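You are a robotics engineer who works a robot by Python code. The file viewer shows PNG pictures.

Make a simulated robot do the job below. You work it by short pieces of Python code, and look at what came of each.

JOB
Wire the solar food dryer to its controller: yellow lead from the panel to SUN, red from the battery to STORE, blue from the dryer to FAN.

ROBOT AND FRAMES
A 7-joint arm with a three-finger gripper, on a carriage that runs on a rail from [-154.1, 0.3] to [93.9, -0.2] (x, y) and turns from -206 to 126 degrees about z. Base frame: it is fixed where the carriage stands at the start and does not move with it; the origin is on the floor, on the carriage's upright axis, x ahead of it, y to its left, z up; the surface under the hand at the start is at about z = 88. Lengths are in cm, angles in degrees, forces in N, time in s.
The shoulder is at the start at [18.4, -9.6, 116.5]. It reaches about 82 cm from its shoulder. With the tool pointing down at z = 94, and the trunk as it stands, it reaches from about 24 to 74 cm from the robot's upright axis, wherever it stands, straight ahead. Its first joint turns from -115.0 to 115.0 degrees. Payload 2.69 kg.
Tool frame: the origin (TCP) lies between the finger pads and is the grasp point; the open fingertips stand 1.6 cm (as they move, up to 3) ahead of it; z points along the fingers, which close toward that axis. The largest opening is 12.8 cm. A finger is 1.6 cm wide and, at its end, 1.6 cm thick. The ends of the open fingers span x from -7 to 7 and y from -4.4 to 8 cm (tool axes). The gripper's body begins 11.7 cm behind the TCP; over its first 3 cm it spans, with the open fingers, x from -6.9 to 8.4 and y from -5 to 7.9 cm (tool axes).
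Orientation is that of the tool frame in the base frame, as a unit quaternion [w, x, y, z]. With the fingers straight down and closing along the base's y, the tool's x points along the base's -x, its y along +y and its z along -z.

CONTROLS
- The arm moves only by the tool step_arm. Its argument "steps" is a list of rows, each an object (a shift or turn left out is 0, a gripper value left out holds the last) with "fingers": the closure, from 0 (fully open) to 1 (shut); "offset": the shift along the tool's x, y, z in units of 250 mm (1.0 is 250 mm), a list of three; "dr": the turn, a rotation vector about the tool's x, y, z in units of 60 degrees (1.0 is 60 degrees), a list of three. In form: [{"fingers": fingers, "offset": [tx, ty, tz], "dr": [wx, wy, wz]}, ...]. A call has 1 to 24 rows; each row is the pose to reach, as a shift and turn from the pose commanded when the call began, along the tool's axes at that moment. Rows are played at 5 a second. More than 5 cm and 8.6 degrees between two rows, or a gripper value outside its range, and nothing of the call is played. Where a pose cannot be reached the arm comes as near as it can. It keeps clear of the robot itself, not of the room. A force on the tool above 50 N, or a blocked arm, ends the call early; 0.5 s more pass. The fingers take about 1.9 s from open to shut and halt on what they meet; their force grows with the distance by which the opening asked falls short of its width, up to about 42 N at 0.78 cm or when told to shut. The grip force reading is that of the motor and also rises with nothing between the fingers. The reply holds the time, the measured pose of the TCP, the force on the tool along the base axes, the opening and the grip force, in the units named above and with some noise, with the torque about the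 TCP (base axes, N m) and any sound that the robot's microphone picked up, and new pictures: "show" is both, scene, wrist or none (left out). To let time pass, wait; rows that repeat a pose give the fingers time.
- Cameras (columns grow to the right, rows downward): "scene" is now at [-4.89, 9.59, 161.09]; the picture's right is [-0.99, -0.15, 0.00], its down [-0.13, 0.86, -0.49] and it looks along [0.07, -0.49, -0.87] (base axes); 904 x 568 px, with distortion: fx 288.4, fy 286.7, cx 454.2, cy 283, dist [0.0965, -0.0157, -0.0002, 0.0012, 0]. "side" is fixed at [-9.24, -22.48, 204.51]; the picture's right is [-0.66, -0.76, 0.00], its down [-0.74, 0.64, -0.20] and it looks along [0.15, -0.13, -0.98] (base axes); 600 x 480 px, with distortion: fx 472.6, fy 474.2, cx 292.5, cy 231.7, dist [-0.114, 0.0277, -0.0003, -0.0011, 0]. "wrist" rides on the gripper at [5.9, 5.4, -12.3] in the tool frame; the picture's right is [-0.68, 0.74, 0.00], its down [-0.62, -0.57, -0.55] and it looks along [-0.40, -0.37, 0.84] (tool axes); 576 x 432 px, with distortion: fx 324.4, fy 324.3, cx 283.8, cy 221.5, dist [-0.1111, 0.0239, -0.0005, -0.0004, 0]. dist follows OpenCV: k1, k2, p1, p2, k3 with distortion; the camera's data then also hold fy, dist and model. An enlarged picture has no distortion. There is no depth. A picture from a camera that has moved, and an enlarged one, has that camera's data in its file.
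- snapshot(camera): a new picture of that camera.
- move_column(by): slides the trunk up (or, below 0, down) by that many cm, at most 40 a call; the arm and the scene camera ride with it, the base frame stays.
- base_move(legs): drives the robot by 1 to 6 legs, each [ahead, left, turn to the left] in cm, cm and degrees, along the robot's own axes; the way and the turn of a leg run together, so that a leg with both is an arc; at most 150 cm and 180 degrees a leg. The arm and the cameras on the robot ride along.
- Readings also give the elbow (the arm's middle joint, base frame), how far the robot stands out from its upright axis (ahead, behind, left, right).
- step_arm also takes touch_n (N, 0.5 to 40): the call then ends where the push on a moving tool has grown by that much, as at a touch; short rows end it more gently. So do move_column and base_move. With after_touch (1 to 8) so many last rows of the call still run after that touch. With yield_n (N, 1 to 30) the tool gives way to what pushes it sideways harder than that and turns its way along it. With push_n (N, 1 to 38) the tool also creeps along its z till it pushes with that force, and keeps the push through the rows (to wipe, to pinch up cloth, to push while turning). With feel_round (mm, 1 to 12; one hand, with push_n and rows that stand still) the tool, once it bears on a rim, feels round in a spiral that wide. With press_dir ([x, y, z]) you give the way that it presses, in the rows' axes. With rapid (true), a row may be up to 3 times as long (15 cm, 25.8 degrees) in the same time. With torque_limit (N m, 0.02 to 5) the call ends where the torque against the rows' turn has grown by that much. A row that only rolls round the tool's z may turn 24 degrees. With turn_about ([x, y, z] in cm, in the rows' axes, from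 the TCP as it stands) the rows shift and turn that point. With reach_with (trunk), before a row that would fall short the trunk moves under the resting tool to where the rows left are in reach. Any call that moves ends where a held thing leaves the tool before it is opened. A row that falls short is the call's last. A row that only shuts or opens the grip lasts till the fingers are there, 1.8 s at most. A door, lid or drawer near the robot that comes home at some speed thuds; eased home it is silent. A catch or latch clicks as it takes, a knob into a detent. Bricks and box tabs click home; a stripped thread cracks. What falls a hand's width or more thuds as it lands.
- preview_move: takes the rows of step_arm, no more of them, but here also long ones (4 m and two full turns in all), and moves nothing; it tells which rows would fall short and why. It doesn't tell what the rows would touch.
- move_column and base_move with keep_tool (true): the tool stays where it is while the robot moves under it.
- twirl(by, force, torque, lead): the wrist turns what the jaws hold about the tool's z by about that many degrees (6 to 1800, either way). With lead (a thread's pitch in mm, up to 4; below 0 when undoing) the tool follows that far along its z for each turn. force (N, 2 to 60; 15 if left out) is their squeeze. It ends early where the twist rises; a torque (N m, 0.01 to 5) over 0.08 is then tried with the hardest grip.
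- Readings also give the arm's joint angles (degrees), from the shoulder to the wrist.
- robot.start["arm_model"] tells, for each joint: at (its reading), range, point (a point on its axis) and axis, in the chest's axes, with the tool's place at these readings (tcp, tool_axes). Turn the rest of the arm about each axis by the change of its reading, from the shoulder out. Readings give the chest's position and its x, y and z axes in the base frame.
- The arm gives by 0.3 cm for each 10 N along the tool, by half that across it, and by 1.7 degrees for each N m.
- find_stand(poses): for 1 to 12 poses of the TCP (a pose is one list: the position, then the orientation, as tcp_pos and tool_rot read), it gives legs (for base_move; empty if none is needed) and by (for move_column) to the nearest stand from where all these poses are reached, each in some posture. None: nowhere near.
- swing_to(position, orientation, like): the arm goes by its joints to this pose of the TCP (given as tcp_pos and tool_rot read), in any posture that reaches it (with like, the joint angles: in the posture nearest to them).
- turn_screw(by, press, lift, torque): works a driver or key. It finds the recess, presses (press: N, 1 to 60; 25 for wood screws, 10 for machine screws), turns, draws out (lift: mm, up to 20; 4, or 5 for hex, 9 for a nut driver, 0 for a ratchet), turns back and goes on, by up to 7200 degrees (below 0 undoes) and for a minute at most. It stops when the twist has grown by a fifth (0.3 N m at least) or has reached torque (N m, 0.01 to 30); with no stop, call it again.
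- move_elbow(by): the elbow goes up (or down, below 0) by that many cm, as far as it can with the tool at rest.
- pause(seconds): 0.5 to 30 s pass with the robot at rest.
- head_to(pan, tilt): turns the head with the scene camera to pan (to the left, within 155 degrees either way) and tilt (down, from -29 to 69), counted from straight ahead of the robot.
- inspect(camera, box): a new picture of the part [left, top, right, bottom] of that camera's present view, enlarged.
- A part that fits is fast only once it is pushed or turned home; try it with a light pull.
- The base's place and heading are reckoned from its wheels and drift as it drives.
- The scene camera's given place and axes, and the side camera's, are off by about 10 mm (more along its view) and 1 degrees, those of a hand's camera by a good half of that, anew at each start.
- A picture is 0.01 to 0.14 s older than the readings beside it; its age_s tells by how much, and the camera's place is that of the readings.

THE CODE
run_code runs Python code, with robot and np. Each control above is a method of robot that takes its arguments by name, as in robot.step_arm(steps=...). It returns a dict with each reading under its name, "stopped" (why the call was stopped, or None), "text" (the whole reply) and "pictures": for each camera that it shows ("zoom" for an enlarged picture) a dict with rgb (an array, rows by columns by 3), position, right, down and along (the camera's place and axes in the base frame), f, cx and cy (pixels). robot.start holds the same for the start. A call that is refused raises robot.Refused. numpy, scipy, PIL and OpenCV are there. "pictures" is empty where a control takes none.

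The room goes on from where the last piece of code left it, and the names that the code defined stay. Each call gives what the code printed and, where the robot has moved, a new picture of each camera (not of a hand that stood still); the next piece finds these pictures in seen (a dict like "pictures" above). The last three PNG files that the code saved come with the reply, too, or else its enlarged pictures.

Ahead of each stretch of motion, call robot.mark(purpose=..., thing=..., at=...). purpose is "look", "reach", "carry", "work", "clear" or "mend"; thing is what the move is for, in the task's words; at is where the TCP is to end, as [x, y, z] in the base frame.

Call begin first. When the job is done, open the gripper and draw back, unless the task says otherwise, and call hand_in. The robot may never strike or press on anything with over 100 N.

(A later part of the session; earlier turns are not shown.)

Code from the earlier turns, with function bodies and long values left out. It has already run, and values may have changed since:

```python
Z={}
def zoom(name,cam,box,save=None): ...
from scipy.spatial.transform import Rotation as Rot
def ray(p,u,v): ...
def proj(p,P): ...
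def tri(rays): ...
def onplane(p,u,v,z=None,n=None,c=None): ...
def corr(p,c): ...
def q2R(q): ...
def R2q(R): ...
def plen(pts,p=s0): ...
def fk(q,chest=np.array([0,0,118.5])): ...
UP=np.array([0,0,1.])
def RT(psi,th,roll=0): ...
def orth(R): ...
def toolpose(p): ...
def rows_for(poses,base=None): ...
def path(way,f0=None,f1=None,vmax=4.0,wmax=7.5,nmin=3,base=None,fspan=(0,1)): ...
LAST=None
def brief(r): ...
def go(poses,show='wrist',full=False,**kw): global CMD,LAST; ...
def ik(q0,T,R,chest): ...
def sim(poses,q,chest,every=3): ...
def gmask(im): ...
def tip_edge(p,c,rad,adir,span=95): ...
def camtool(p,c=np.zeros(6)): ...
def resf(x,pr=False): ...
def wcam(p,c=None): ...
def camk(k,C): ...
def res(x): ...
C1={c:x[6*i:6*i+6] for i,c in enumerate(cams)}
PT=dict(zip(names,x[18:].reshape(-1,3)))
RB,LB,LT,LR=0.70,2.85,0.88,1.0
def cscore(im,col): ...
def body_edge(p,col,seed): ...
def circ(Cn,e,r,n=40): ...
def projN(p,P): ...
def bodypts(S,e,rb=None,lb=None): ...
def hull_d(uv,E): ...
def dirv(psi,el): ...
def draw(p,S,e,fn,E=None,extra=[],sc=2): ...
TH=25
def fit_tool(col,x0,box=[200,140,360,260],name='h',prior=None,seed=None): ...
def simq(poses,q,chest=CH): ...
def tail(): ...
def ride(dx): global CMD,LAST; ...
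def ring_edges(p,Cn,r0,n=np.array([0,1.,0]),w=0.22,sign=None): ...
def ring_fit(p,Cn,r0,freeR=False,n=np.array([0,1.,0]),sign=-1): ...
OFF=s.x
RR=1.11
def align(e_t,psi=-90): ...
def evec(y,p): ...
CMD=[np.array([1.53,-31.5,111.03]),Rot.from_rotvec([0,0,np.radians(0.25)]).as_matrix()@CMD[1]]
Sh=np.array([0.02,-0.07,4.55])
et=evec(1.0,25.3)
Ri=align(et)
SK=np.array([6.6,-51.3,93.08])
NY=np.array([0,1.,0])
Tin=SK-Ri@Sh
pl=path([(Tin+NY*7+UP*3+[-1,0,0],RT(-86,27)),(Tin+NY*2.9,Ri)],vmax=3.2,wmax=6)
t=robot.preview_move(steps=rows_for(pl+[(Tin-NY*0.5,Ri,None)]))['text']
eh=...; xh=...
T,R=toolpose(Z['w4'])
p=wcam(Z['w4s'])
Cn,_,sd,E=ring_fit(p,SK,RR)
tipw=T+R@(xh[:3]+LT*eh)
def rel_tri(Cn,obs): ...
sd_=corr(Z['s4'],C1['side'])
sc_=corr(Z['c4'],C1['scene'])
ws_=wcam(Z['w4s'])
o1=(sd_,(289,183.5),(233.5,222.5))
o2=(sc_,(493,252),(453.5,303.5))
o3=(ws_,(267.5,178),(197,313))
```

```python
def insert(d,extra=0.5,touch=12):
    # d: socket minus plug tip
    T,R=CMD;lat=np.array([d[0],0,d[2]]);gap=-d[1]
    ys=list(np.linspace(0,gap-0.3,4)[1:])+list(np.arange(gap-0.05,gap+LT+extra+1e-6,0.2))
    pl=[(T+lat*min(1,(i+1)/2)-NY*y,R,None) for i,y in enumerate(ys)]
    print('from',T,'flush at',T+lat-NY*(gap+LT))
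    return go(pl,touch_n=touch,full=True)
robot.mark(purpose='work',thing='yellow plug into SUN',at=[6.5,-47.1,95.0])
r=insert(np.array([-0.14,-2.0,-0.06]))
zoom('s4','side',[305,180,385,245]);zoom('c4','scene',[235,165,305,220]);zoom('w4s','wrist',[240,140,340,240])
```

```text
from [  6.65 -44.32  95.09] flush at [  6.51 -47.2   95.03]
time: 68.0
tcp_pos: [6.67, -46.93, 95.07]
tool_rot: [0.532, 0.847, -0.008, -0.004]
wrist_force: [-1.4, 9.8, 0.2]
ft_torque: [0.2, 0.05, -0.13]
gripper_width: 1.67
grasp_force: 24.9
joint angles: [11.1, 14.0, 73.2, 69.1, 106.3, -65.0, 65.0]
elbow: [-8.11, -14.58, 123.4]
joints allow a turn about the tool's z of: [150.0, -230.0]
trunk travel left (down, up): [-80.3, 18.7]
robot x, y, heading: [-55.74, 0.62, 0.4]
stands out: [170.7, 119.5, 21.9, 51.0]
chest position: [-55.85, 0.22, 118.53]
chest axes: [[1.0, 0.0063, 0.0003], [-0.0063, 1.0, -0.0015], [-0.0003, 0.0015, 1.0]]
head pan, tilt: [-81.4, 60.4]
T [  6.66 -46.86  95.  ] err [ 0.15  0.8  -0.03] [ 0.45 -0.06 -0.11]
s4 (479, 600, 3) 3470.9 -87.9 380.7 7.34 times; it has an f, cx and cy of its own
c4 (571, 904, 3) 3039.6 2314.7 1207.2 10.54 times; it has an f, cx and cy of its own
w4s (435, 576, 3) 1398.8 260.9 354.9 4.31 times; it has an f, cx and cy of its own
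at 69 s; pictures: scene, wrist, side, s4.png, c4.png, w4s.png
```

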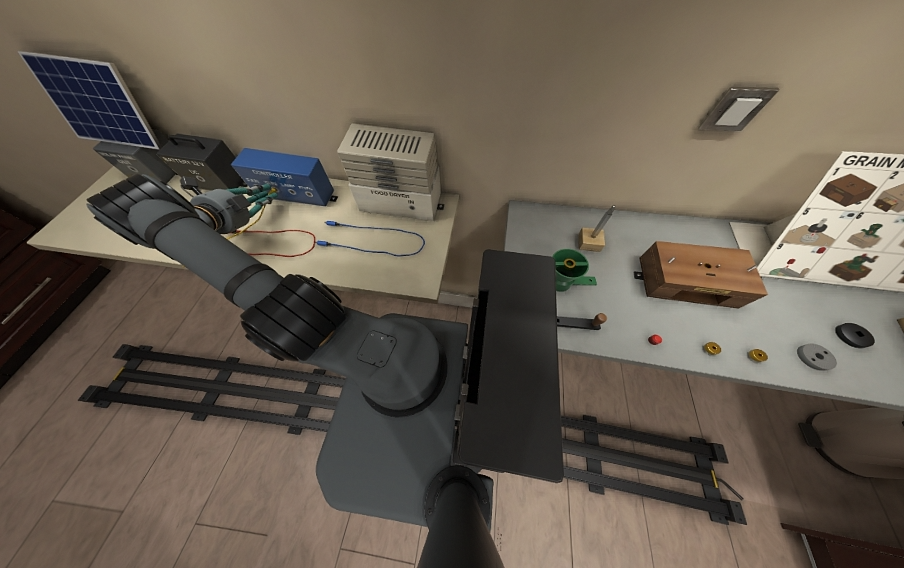

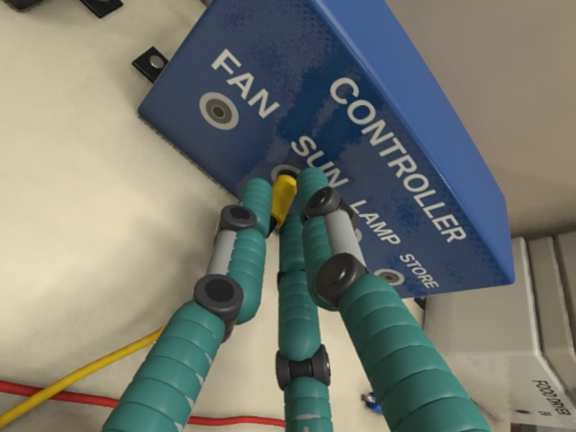

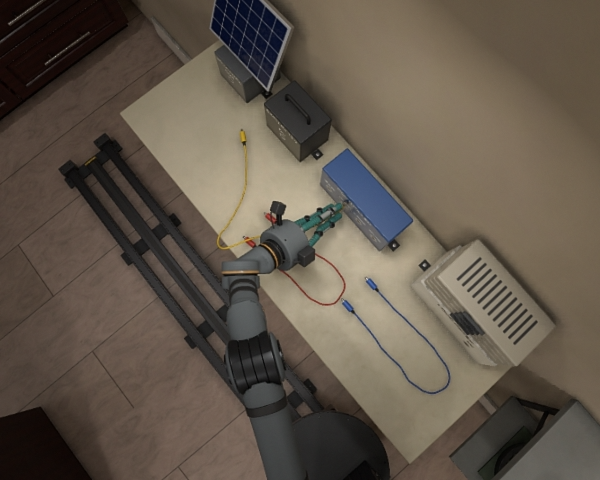

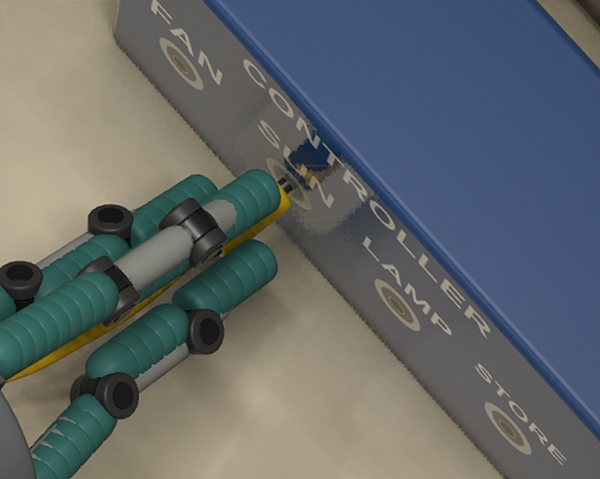

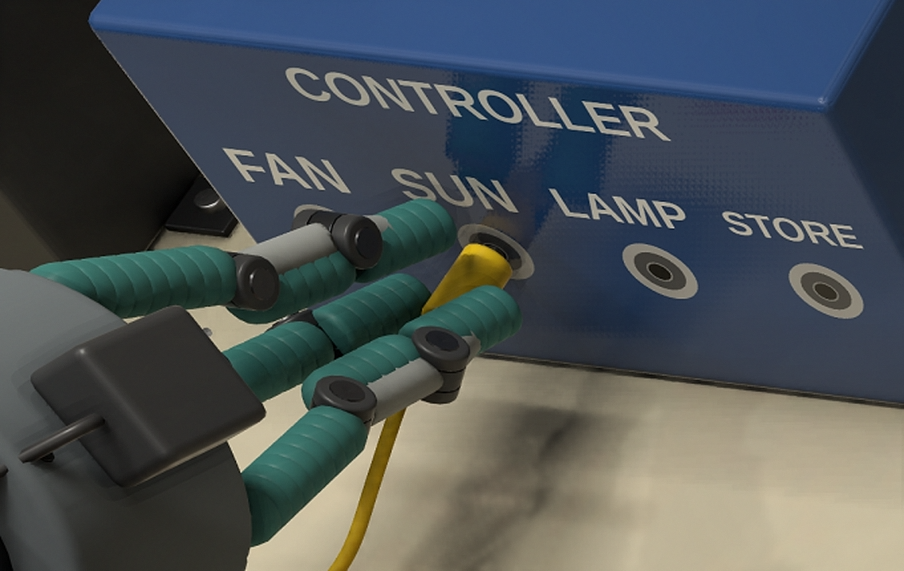

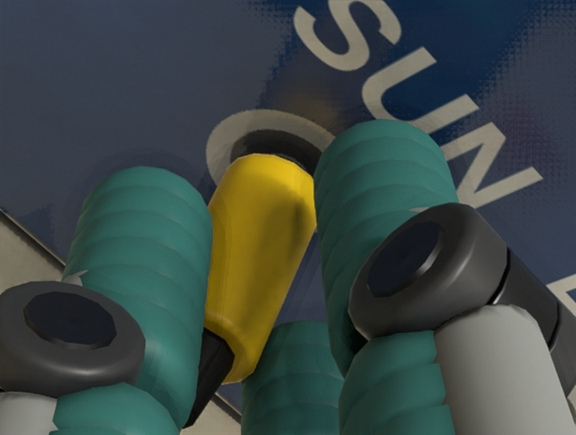

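```python
xh,eh=fit_tool('y',[0,0,4.5,0,25],prior=lambda x,e:[(x[0]-2.4*e[0])/0.02])
def push(dist,touch,step=0.15,lat=(0,0,0)):
    T,R=CMD;n=int(round(dist/step))
    pl=[(T+np.array(lat)*min(1,(i+1)/2)-NY*step*(i+1),R,None) for i in range(n)]
    return go(pl,touch_n=touch,full=True)
Tc=CMD[0].copy()
r=push(1.05,12)
xh,eh=fit_tool('y',[0,0,4.5,0,25],prior=lambda x,e:[(x[0]-2.4*e[0])/0.02])
zoom('s4','side',[305,180,385,245]);zoom('c4','scene',[235,165,305,220])
```

```text
h (435, 576, 3) 1152.5 301.6 295.2 3.55 times; it has an f, cx and cy of its own
shoulder [-0.03 -0.12  4.53] yaw,pitch [-0.52 24.71] rms 0.33 pinch [-0.01 -1.04  2.53]
time: 74.1
tcp_pos: [6.57, -47.35, 95.12]
tool_rot: [0.528, 0.849, -0.008, -0.004]
wrist_force: [-5.4, 19.0, 1.7]
ft_torque: [0.33, 0.09, -0.17]
gripper_width: 1.66
grasp_force: 24.8
joint angles: [11.8, 13.7, 73.7, 67.5, 106.9, -64.3, 63.1]
elbow: [-8.49, -15.02, 123.25]
joints allow a turn about the tool's z of: [150.0, -230.0]
trunk travel left (down, up): [-80.3, 18.7]
robot x, y, heading: [-55.74, 0.62, 0.4]
stands out: [170.7, 119.5, 21.9, 51.5]
chest position: [-55.8, 0.42, 118.52]
chest axes: [[1.0, 0.0065, 0.0009], [-0.0065, 1.0, -0.0028], [-0.0009, 0.0028, 1.0]]
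head pan, tilt: [-81.4, 60.4]
heard: snap
T [  6.5  -47.33  94.96] err [-0.01  1.38 -0.06] [ 0.82  0.04 -0.08]
h (435, 576, 3) 1152.5 301.6 295.2 3.55 times; it has an f, cx and cy of its own
shoulder [-0.02 -0.    4.47] yaw,pitch [ 0.19 28.62] rms 0.36 pinch [-0.02 -1.06  2.54]
s4 (479, 600, 3) 3470.9 -87.9 380.7 7.34 times; it has an f, cx and cy of its own
c4 (571, 904, 3) 3039.6 2314.7 1207.2 10.54 times; it has an f, cx and cy of its own
at 76 s; pictures: scene, wrist, side, o.png, s4.png, c4.png
```

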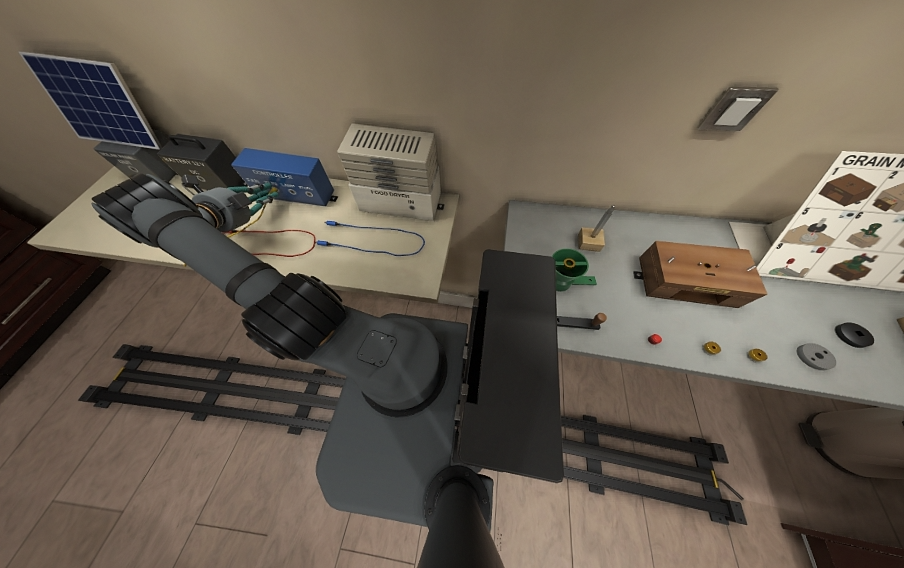

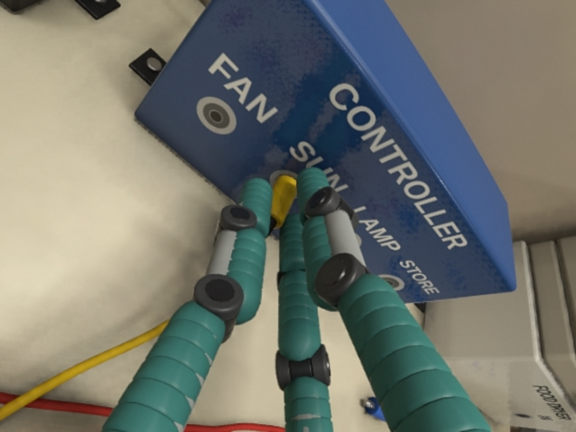

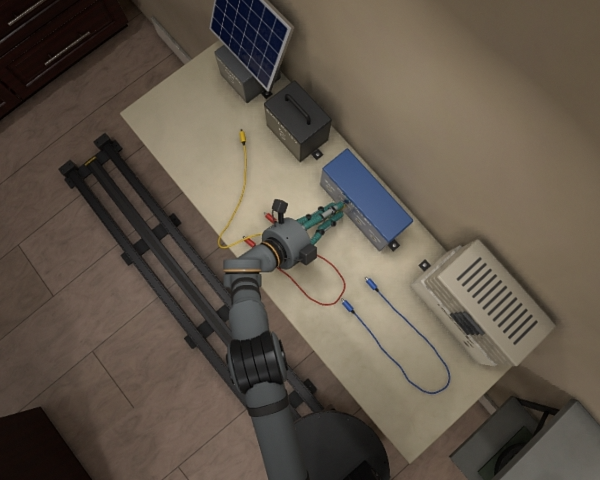

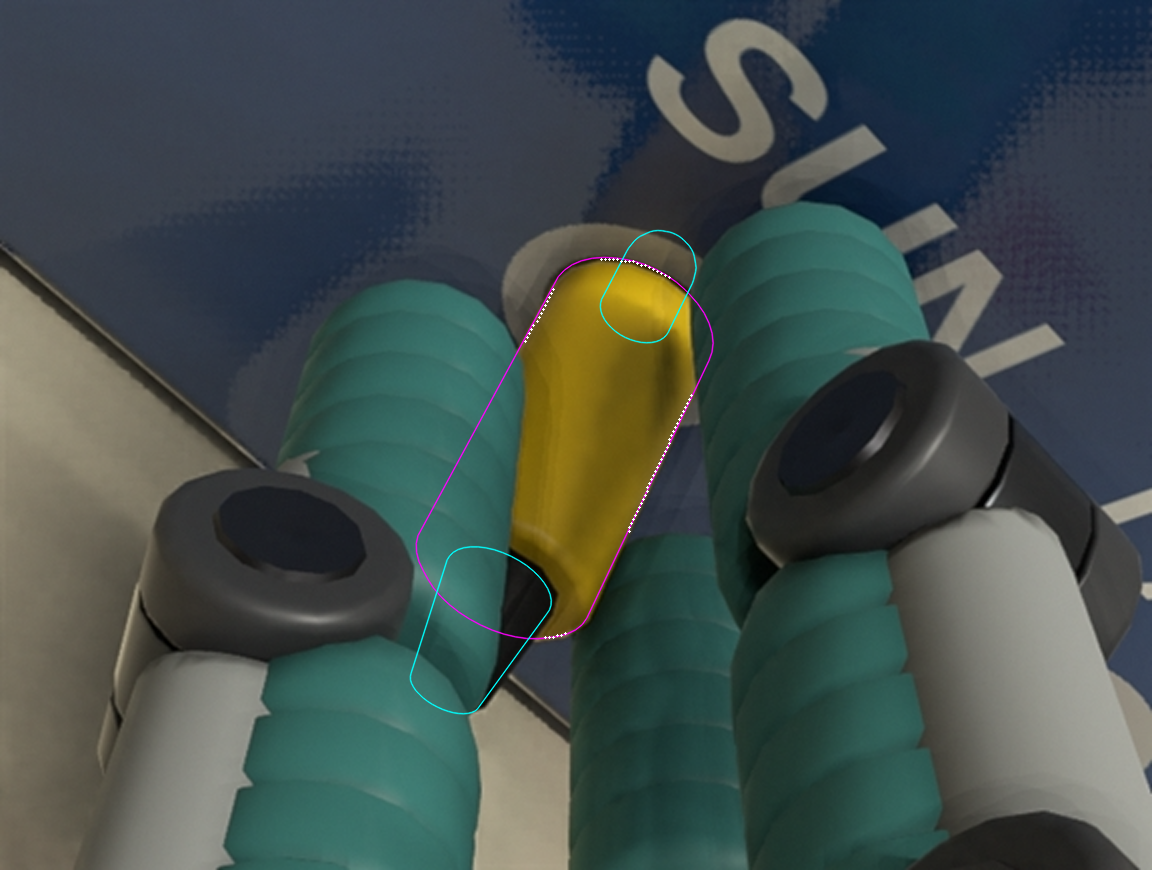

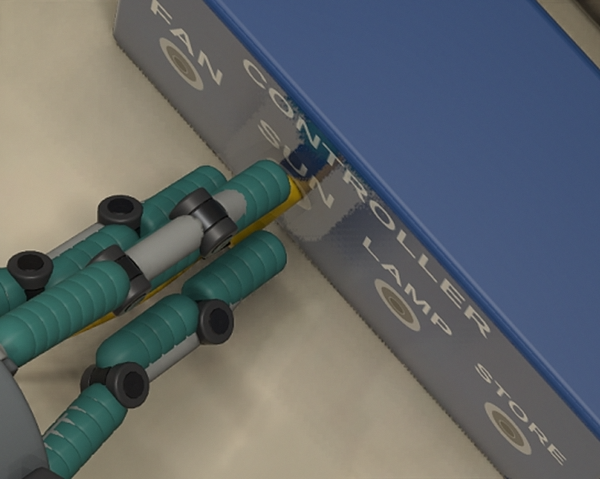

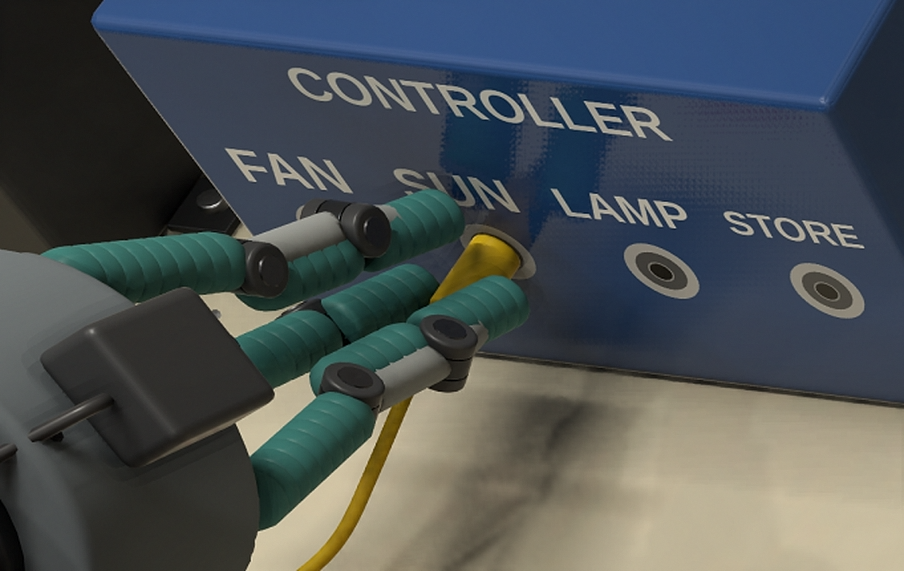

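```python
robot.mark(purpose='work',thing='yellow plug in SUN, light pull',at=[6.5,-47.1,95.0])
T,R=CMD
pl=[(T+NY*y,R,None) for y in [0.6,1.2,1.5,1.65,1.65,1.65]]
r=go(pl,full=True)
zoom('s4','side',[305,180,385,245]);zoom('w4s','wrist',[240,140,340,240]);zoom('sy2','side',[200,110,300,270])
```

```text
time: 77.9
tcp_pos: [6.68, -47.23, 94.96]
tool_rot: [0.535, 0.845, -0.008, -0.002]
wrist_force: [3.6, -2.7, 0.0]
mean force: [2.82, -2.96, -0.26]
ft_torque: [-0.01, -0.09, 0.18]
gripper_width: 1.66
grasp_force: 25.0
joint angles: [10.9, 14.5, 73.3, 69.5, 104.9, -65.1, 66.3]
elbow: [-8.66, -14.68, 123.44]
joints allow a turn about the tool's z of: [150.0, -240.0]
trunk travel left (down, up): [-80.3, 18.7]
robot x, y, heading: [-55.73, 0.62, 0.3]
stands out: [170.7, 119.5, 21.9, 51.4]
chest position: [-55.66, 0.01, 118.65]
chest axes: [[1.0, 0.006, -0.0004], [-0.006, 1.0, 0.0004], [0.0004, -0.0004, 1.0]]
head pan, tilt: [-81.4, 60.4]
T [  6.71 -47.42  95.02] err [ 0.19 -0.35 -0.01] [-0.12 -0.21  0.27]
s4 (479, 600, 3) 3470.9 -87.9 380.7 7.34 times; it has an f, cx and cy of its own
w4s (435, 576, 3) 1398.8 260.9 354.9 4.31 times; it has an f, cx and cy of its own
sy2 (479, 600, 3) 1405.5 427.6 364.5 2.97 times; it has an f, cx and cy of its own
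at 79 s; pictures: scene, wrist, side, s4.png, w4s.png, sy2.png
```

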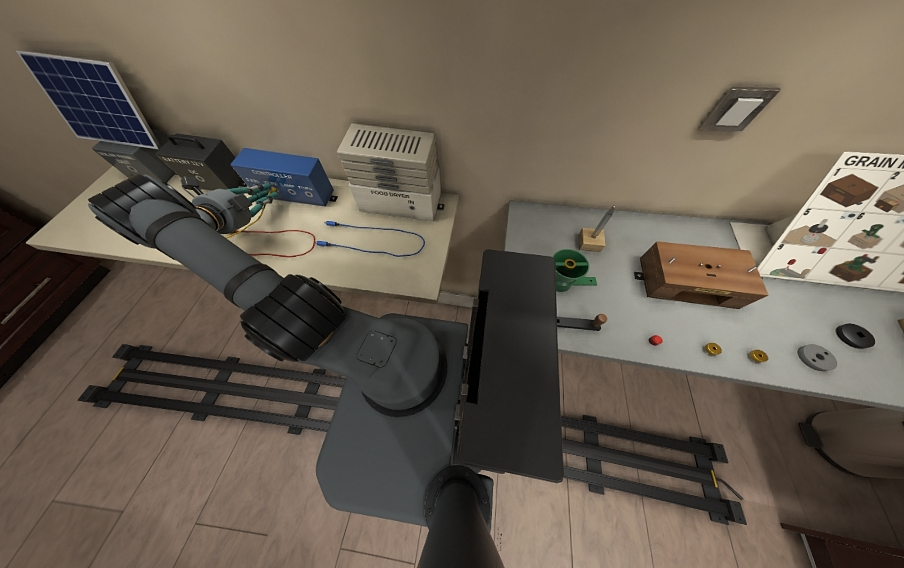

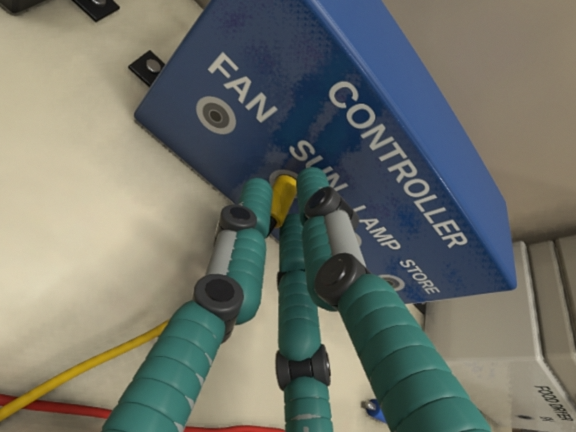

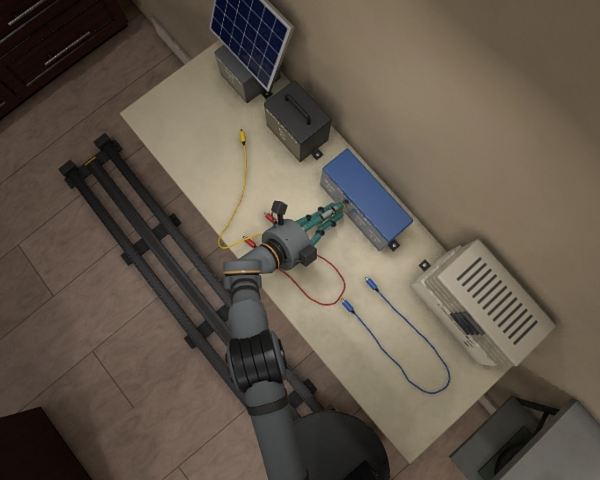

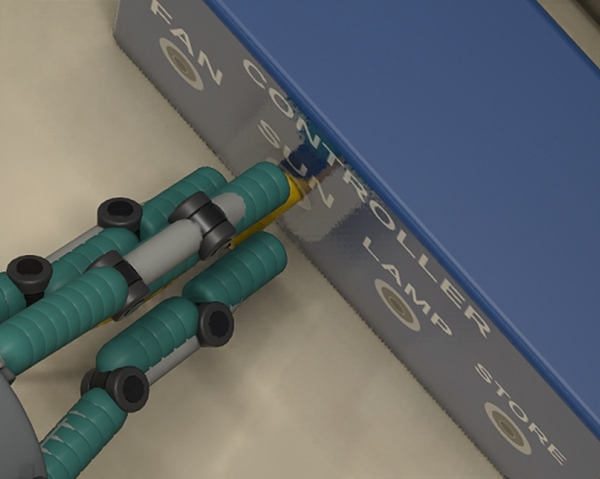

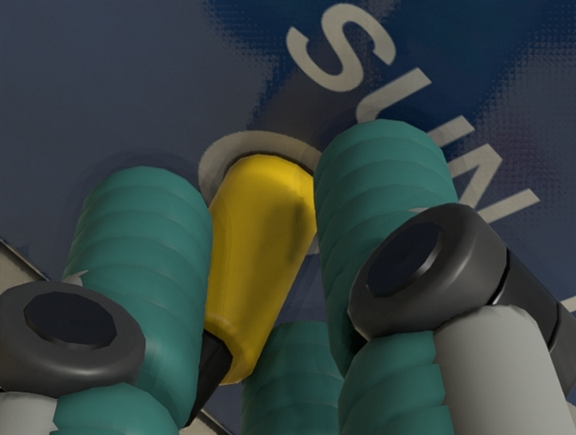

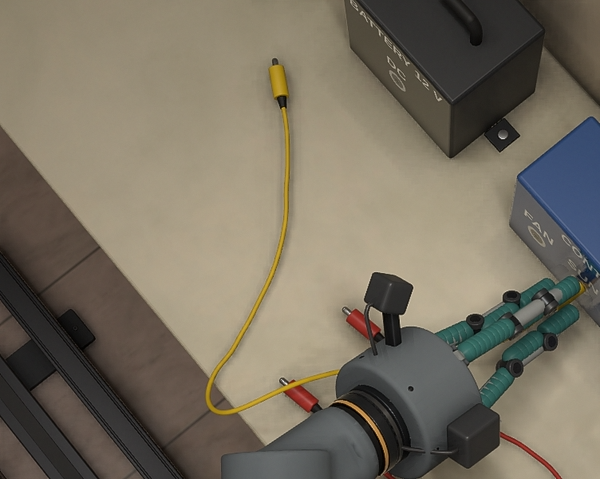

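```python
ps=corr(Z['sy2'],C1['side'])
a,b=onplane(ps,274.5,59,z=88.9),onplane(ps,283,108,z=88.9);psi=np.degrees(np.arctan2(*(a-b)[1::-1]));print(a,b,psi,np.linalg.norm(a-b))
Y1=(a-LT*dirv(psi,0),psi)
def release(lat=(0.12,0,0),back=0.25):
    T,R=CMD;T=T+np.array(lat)-NY*back
    return [(T,R,0.79),(T,R,0.79)],T
rel,Tr=release()
way=[(Tr+np.array([0,3,2.5]),CMD[1]),(Tr+np.array([-2,8,7]),RT(-78,TH)),(np.array([-3.5,-37,103]),RT(psi,TH))]
pl=rel+path(way,base=(Tr,CMD[1]));print(len(pl))
print(simq(pl,np.array(LAST['joint angles']),np.array(LAST['chest position'])).round())
t=robot.preview_move(steps=rows_for(pl))['text'];print(t)
```

```text
[ 39.53 -45.54  88.9 ] [ 35.48 -43.23  88.9 ] -29.669537484121687 4.661450658965359
14
[[ 11.  14.  74.  69. 106. -65.  66.   0.]
 [ 11.  14.  74.  69. 106. -65.  66.   0.]
 [ 10.  14.  72.  71. 106. -66.  66.   0.]
 [  7.  15.  68.  77. 107. -67.  68.   0.]
 [  5.  16.  58.  93.  97. -65.  76.   0.]
 [  5.  17.  50. 108.  86. -64.  85.   0.]
 [  7.  17.  47. 119.  72. -66.  95.   0.]
 [  9.  17.  44. 129.  60. -70. 104.   0.]
 [ 13.  17.  42. 137.  49. -75. 111.   0.]
 [ 17.  18.  41. 144.  39. -82. 115.   0.]
 [ 15.  30.  40. 147.  24. -86. 115.   0.]
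 [ 13.  43.  40. 147.   6. -85. 112.   0.]
 [ 15.  47.  40. 147.  -5. -84. 111.   0.]
 [ 17.  48.  40. 147. -10. -84. 110.   0.]]
every row is in reach
at 81 s; pictures: scene, wrist, side
```

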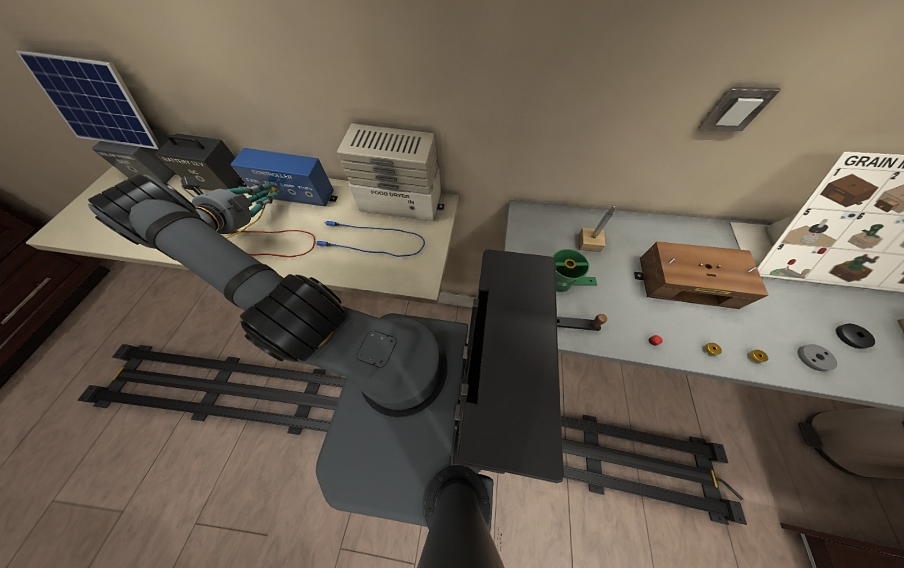

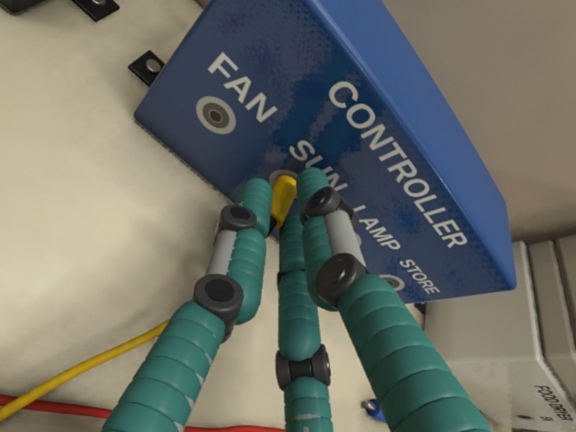

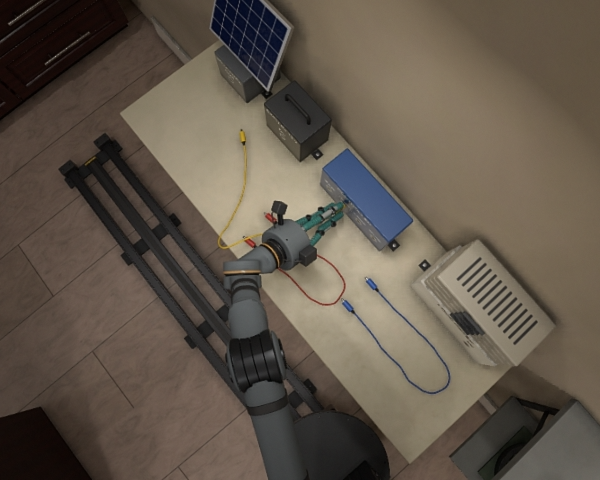

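```python
way=[(Tr+np.array([0,2.5,2.5]),CMD[1]),(Tr+np.array([-1,5.5,5.5]),RT(-80,TH)),(np.array([-1.5,-40.5,100.5]),RT(psi,TH))]
pl=rel+path(way,base=(Tr,CMD[1]));print(len(pl))
print(simq(pl,np.array(LAST['joint angles']),np.array(LAST['chest position'])).round()[-1])
t=robot.preview_move(steps=rows_for(pl+[(np.array([-6,-42.5,90.6]),RT(psi,TH),None),(np.array([3,-40,99]),RT(-60,TH),None),(np.array([10,-49,95]),RT(-90,TH),None)]))['text'];print(t)
if t.startswith('every'):
    robot.mark(purpose='clear',thing='yellow plug in SUN',at=[-1.5,-40.5,100.5])
    r=go(pl)
    zoom('s4','side',[305,180,385,245])
```

```text
14
[ 37.  16.  46. 143.   3. -87. 112.   0.]
every row is in reach
{'stopped': None, 'time': 86.4, 'tcp_pos': [-1.47, -40.29, 100.64], 'wrist_force': [0.2, 0.0, -0.6], 'ft_torque': [0.01, -0.01, -0.02], 'gripper_width': 2.64, 'grasp_force': 0.1, 'joint angles': [35.9, 18.8, 45.9, 142.5, 1.8, -86.0, 111.7], 'elbow': [-23.69, -27.4, 136.63]}
T [ -1.54 -40.27 100.57] err [-0.04  0.23  0.07] [ 0.38  0.12 -0.23]
s4 (479, 600, 3) 3470.9 -87.9 380.7 7.34 times; it has an f, cx and cy of its own
at 86 s; pictures: scene, wrist, side, s4.png
```

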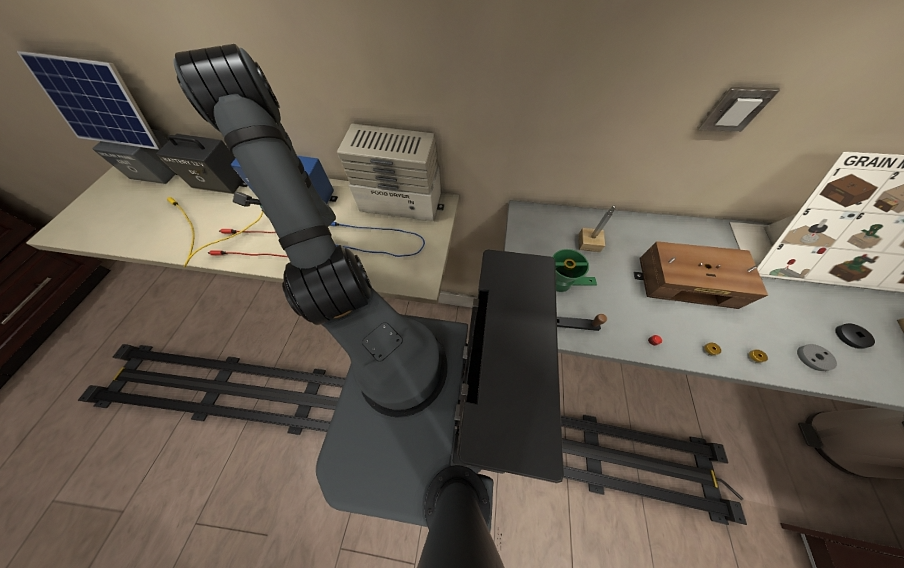

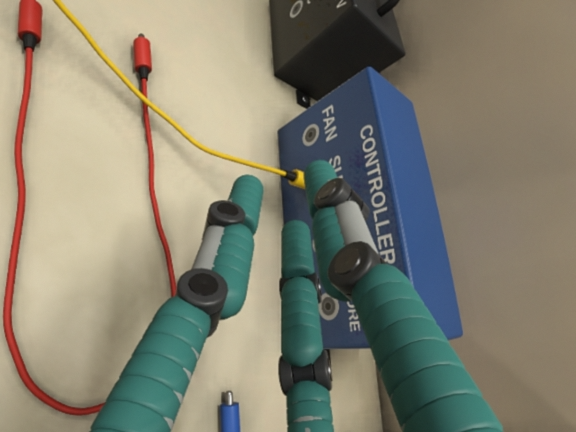

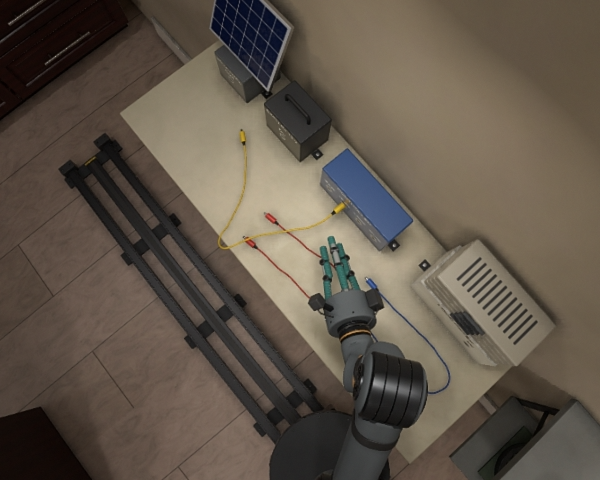

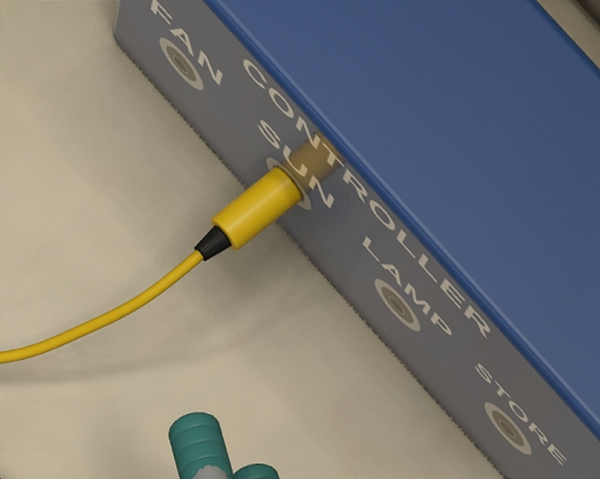

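```python
robot.mark(purpose='reach',thing='yellow lead, free plug',at=[35.7,-43.3,90.6])
r=ride(40.5)
zoom('w5','wrist',[120,140,360,400])
print(toolpose(Z['w5'])[0],proj(wcam(Z['w5']),Y1[0]))
```

```text
time: 89.2
tcp_pos: [39.2, -40.48, 100.56]
tool_rot: [0.462, 0.733, 0.42, 0.269]
wrist_force: [0.4, -0.2, 0.1]
ft_torque: [0.03, 0.0, 0.01]
gripper_width: 2.64
grasp_force: 0.1
joint angles: [35.9, 18.8, 45.9, 142.4, 1.8, -86.0, 111.7]
elbow: [17.18, -27.78, 136.41]
trunk travel left (down, up): [-80.3, 18.7]
robot x, y, heading: [-15.19, -0.02, 0.1]
stands out: [129.9, 160.3, 21.8, 44.6]
chest position: [-14.72, 0.02, 118.63]
chest axes: [[1.0, 0.0046, -0.0005], [-0.0046, 1.0, 0.0], [0.0005, 0.0, 1.0]]
head pan, tilt: [-81.4, 60.4]
CMD [ 39.53 -40.69 100.61]
w5 (435, 576, 3) 514.2 363.1 133.6 1.59 times; it has an f, cx and cy of its own
[ 39.35 -40.61 100.51] [281.25 228.67]
at 89 s; pictures: scene, wrist, side, w5.png
```

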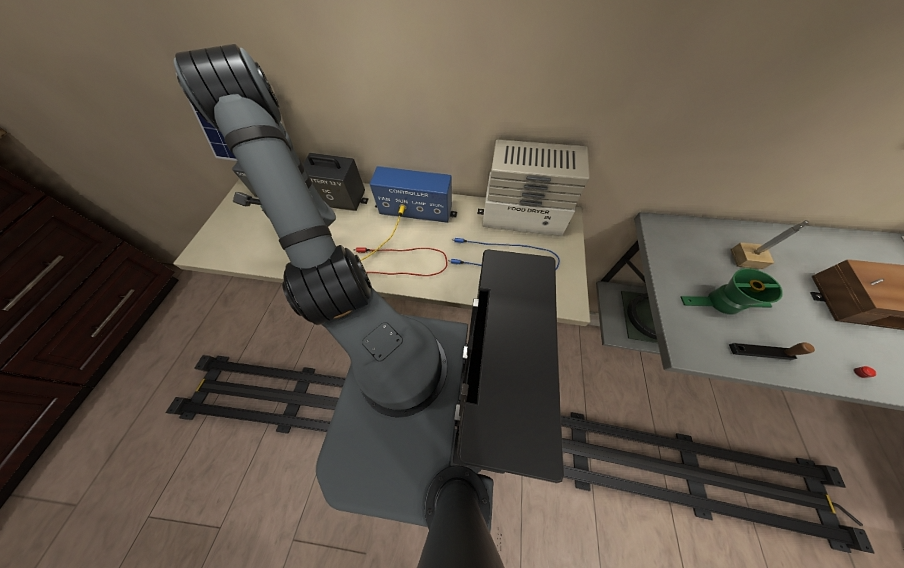

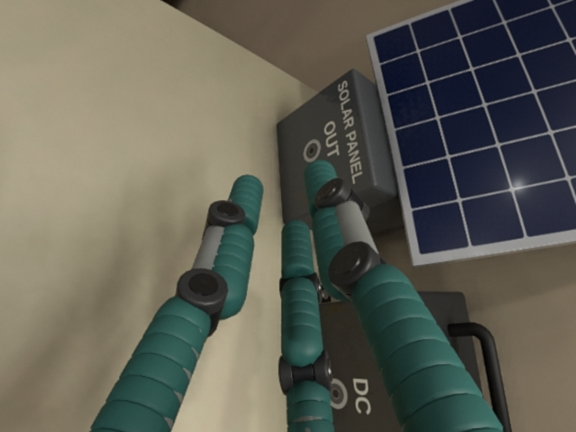

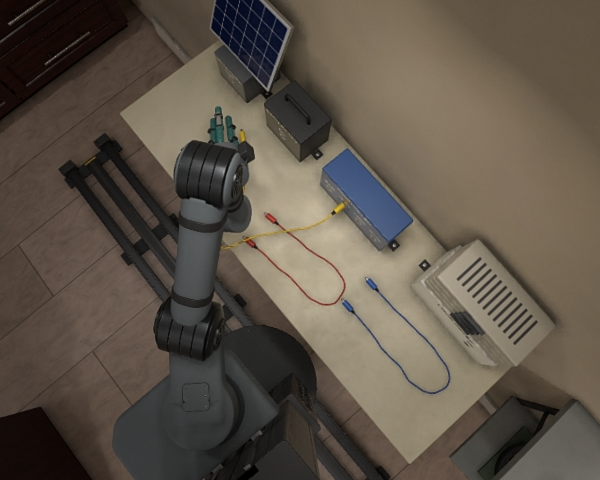

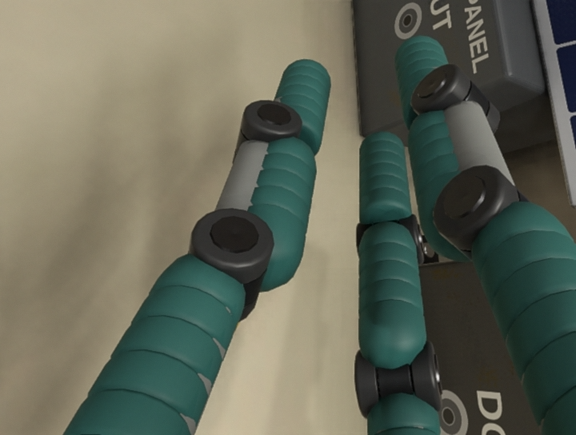

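```python
def sync():
    global CMD
    p=robot.snapshot(camera='wrist')['pictures']['wrist'];T,R=toolpose(p);CMD=[(T+np.array(LAST['tcp_pos']))/2,R];return p
sync()
zoom('w5s','wrist',[285,125,335,175],'tmp');p=wcam(Z['w5s']);Cn,_,sd,E=ring_fit(p,onplane(p,*proj(p,onplane(wcam(Z['w5']),408,19,n=NY,c=-51.3)),n=NY,c=-51.3),RR);print(Cn,sd,len(E),Cn-PT['OUT'])
Cn2=onplane(p,*proj(p,Cn),z=93.1);OFF=Cn2-PT['OUT'];print(OFF)
ZG=90.58   # TCP height at the pinch
def grasp_pose(S,psi,back=2.3):
    R=RT(psi,TH);T=S-back*dirv(psi,0)-R@np.array([0,-0.81,2.2]);T[2]=ZG;return T,R
Tg,Rg=grasp_pose(Y1[0]+OFF,Y1[1]);print(Tg)
pl=path([(Tg+UP*1.7,Rg)],vmax=2.5)
print(robot.preview_move(steps=rows_for(pl))['text'])
r=go(pl)
xh,eh=fit_tool('y',[0,-1.7,5.1,0,25],prior=lambda x,e:[(x[4]-25)/0.3])
```

```text
w5s (435, 576, 3) 2764.5 62.0 832.2 8.52 times; it has an f, cx and cy of its own
[ 50.8  -51.48  93.07] 0.004519016493185192 63 [ 0.33 -0.11 -0.13]
[ 0.3  -0.07 -0.1 ]
[ 35.63 -43.21  90.58]
every row is in reach
{'stopped': None, 'time': 90.9, 'tcp_pos': [35.71, -43.24, 92.35], 'wrist_force': [0.5, -0.1, 0.4], 'ft_torque': [0.03, 0.0, 0.03], 'gripper_width': 2.64, 'grasp_force': 0.0, 'joint angles': [40.5, 23.0, 65.4, 133.7, -1.0, -97.3, 109.2], 'elbow': [15.52, -34.79, 127.26]}
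T [ 35.65 -43.27  92.27] err [ 0.02 -0.06 -0.01] [0.13 0.11 0.09]
h (435, 576, 3) 1152.5 301.6 295.2 3.55 times; it has an f, cx and cy of its own
shoulder [ 0.06 -1.56  4.84] yaw,pitch [ 0.87 25.01] rms 0.32 pinch [ 0.03 -2.49  2.85]
at 91 s; pictures: scene, wrist, side, tmp.png, o.png
```

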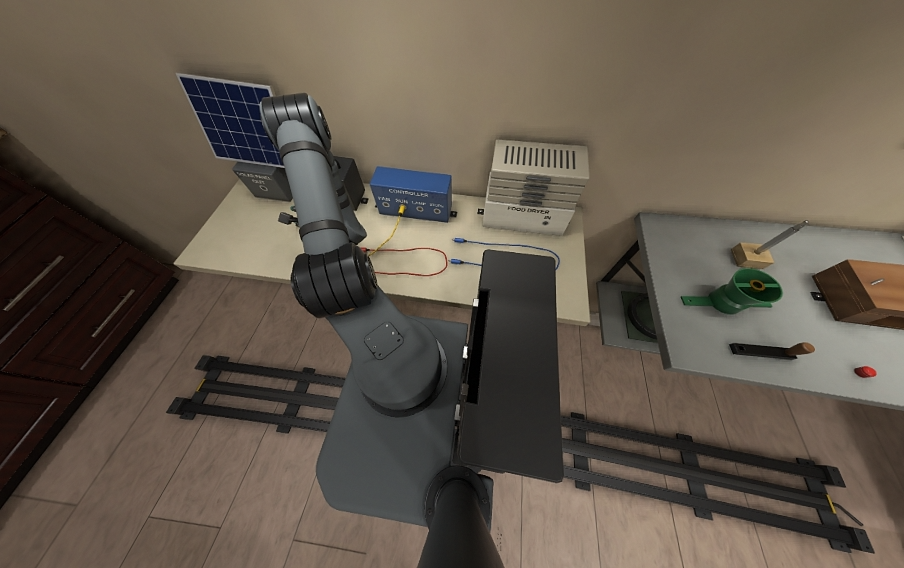

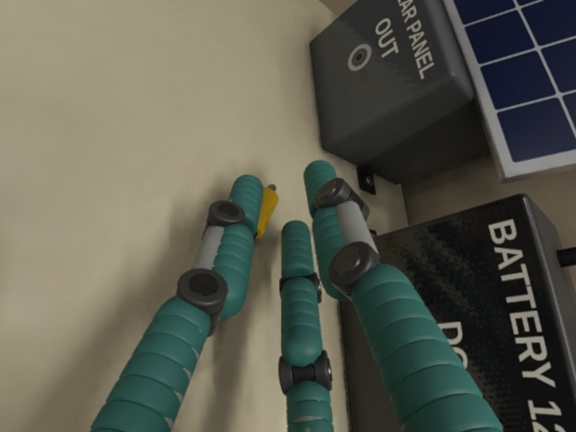

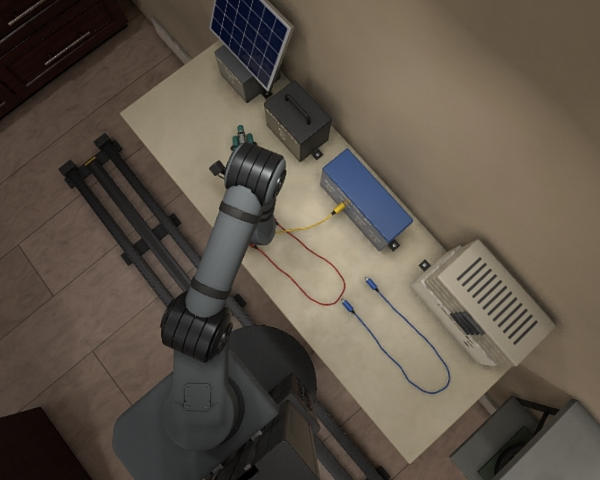

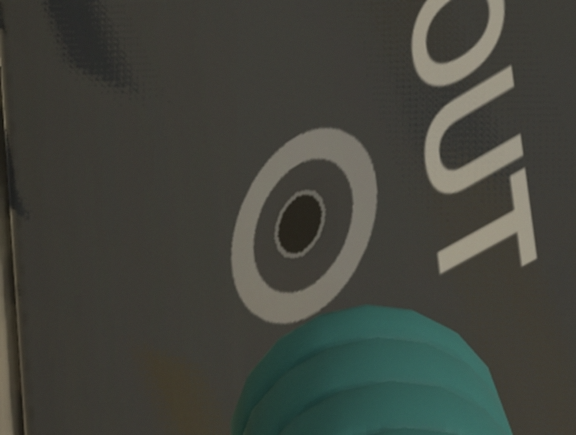

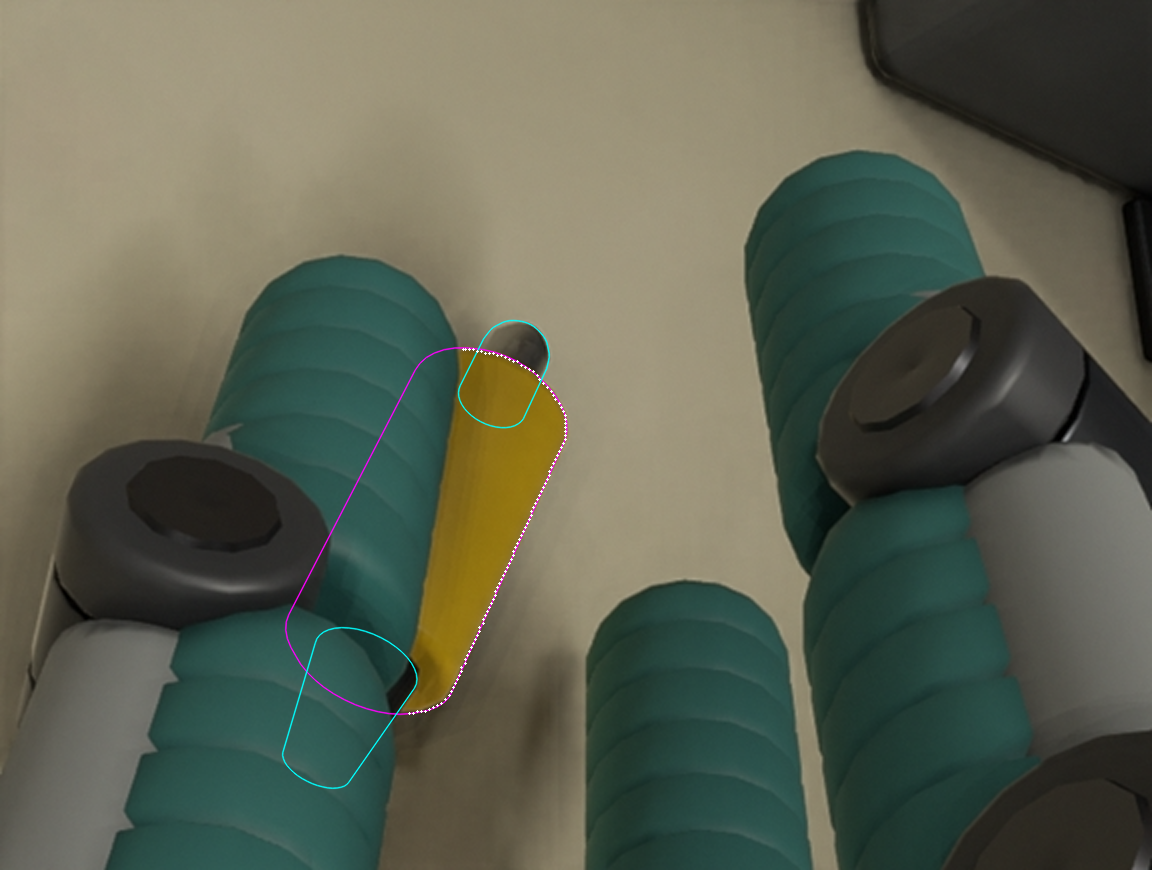

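```python
c25,s25=np.cos(np.radians(25)),np.sin(np.radians(25))
def hs(S): return S[1]*c25-S[2]*s25,S[1]*s25+S[2]*c25
def fit_table(col,x0):
    Tz=CMD[0][2];h=-2.0-(Tz-90.62)
    return fit_tool(col,x0,prior=lambda x,e:[(x[4]-25)/0.3,(hs(x)[0]-h)/0.01])
def pinch(xh,eh,dz=0.0):
    T,R=CMD;Sw=T+R@xh[:3];ew=R@eh;psi=np.degrees(np.arctan2(ew[1],ew[0]));Rg=RT(psi,TH)
    Tg=Sw-Rg@np.array([0,-0.06,4.53]);Tg[2]=ZG+dz;print('psi',psi,'Tg',Tg,'shift',Tg-T)
    H=T[2]-Tg[2]
    pl=[(Tg+(T-Tg)*[0.4,0.4,0]+UP*(0.25+(H-0.25)*0.7),Rg,None),(Tg+UP*(0.25+(H-0.25)*0.3),Rg,None),(Tg+UP*0.35,Rg,None),(Tg+UP*0.22,Rg,None),(Tg+UP*0.1,Rg,0.84),(Tg,Rg,0.92),(Tg,Rg,0.92),(Tg,Rg,0.92)]
    return go(pl,full=True)
def fit_held(col): return fit_tool(col,[0,-0.05,4.5,0,25],prior=lambda x,e:[(x[0]-2.4*e[0])/0.01])
xh,eh=fit_table('y',xh)
r=pinch(xh,eh)
xh,eh=fit_held('y');print(hs(xh))
```

```text
h (435, 576, 3) 1152.5 301.6 295.2 3.55 times; it has an f, cx and cy of its own
shoulder [-0.03 -1.65  5.1 ] yaw,pitch [ 1.77 26.37] rms 0.63 pinch [-0.1  -2.63  3.13]
psi -27.894601415811923 Tg [ 35.42 -43.28  90.58] shift [-0.21 -0.06 -1.7 ]
time: 97.7
tcp_pos: [35.5, -43.17, 90.71]
tool_rot: [0.462, 0.72, 0.437, 0.279]
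wrist_force: [-1.0, 0.4, 4.3]
mean force: [0.24, -0.35, 3.37]
ft_torque: [-0.05, -0.07, -0.03]
gripper_width: 1.65
grasp_force: 27.4
joint angles: [41.9, 22.9, 69.3, 130.8, -3.5, -98.3, 107.9]
elbow: [15.11, -35.77, 125.55]
joints allow a turn about the tool's z of: [60.0, -280.0]
trunk travel left (down, up): [-80.3, 18.7]
robot x, y, heading: [-15.15, -0.02, 0.1]
stands out: [129.8, 160.3, 21.9, 46.8]
chest position: [-14.76, 0.04, 118.64]
chest axes: [[1.0, 0.0045, 0.0003], [-0.0045, 1.0, -0.0001], [-0.0003, 0.0001, 1.0]]
head pan, tilt: [-81.4, 60.4]
T [ 35.3  -43.15  90.67] err [-0.12  0.13  0.09] [-0.11 -0.15  0.32]
h (435, 576, 3) 1152.5 301.6 295.2 3.55 times; it has an f, cx and cy of its own
shoulder [0.4  0.5  3.34] yaw,pitch [ 6.32 46.18] rms 6.01 pinch [ 0.16 -1.08  1.82]
(np.float64(-0.9571436621369873), np.float64(3.2352133414950752))
at 98 s; pictures: scene, wrist, side, o.png
```

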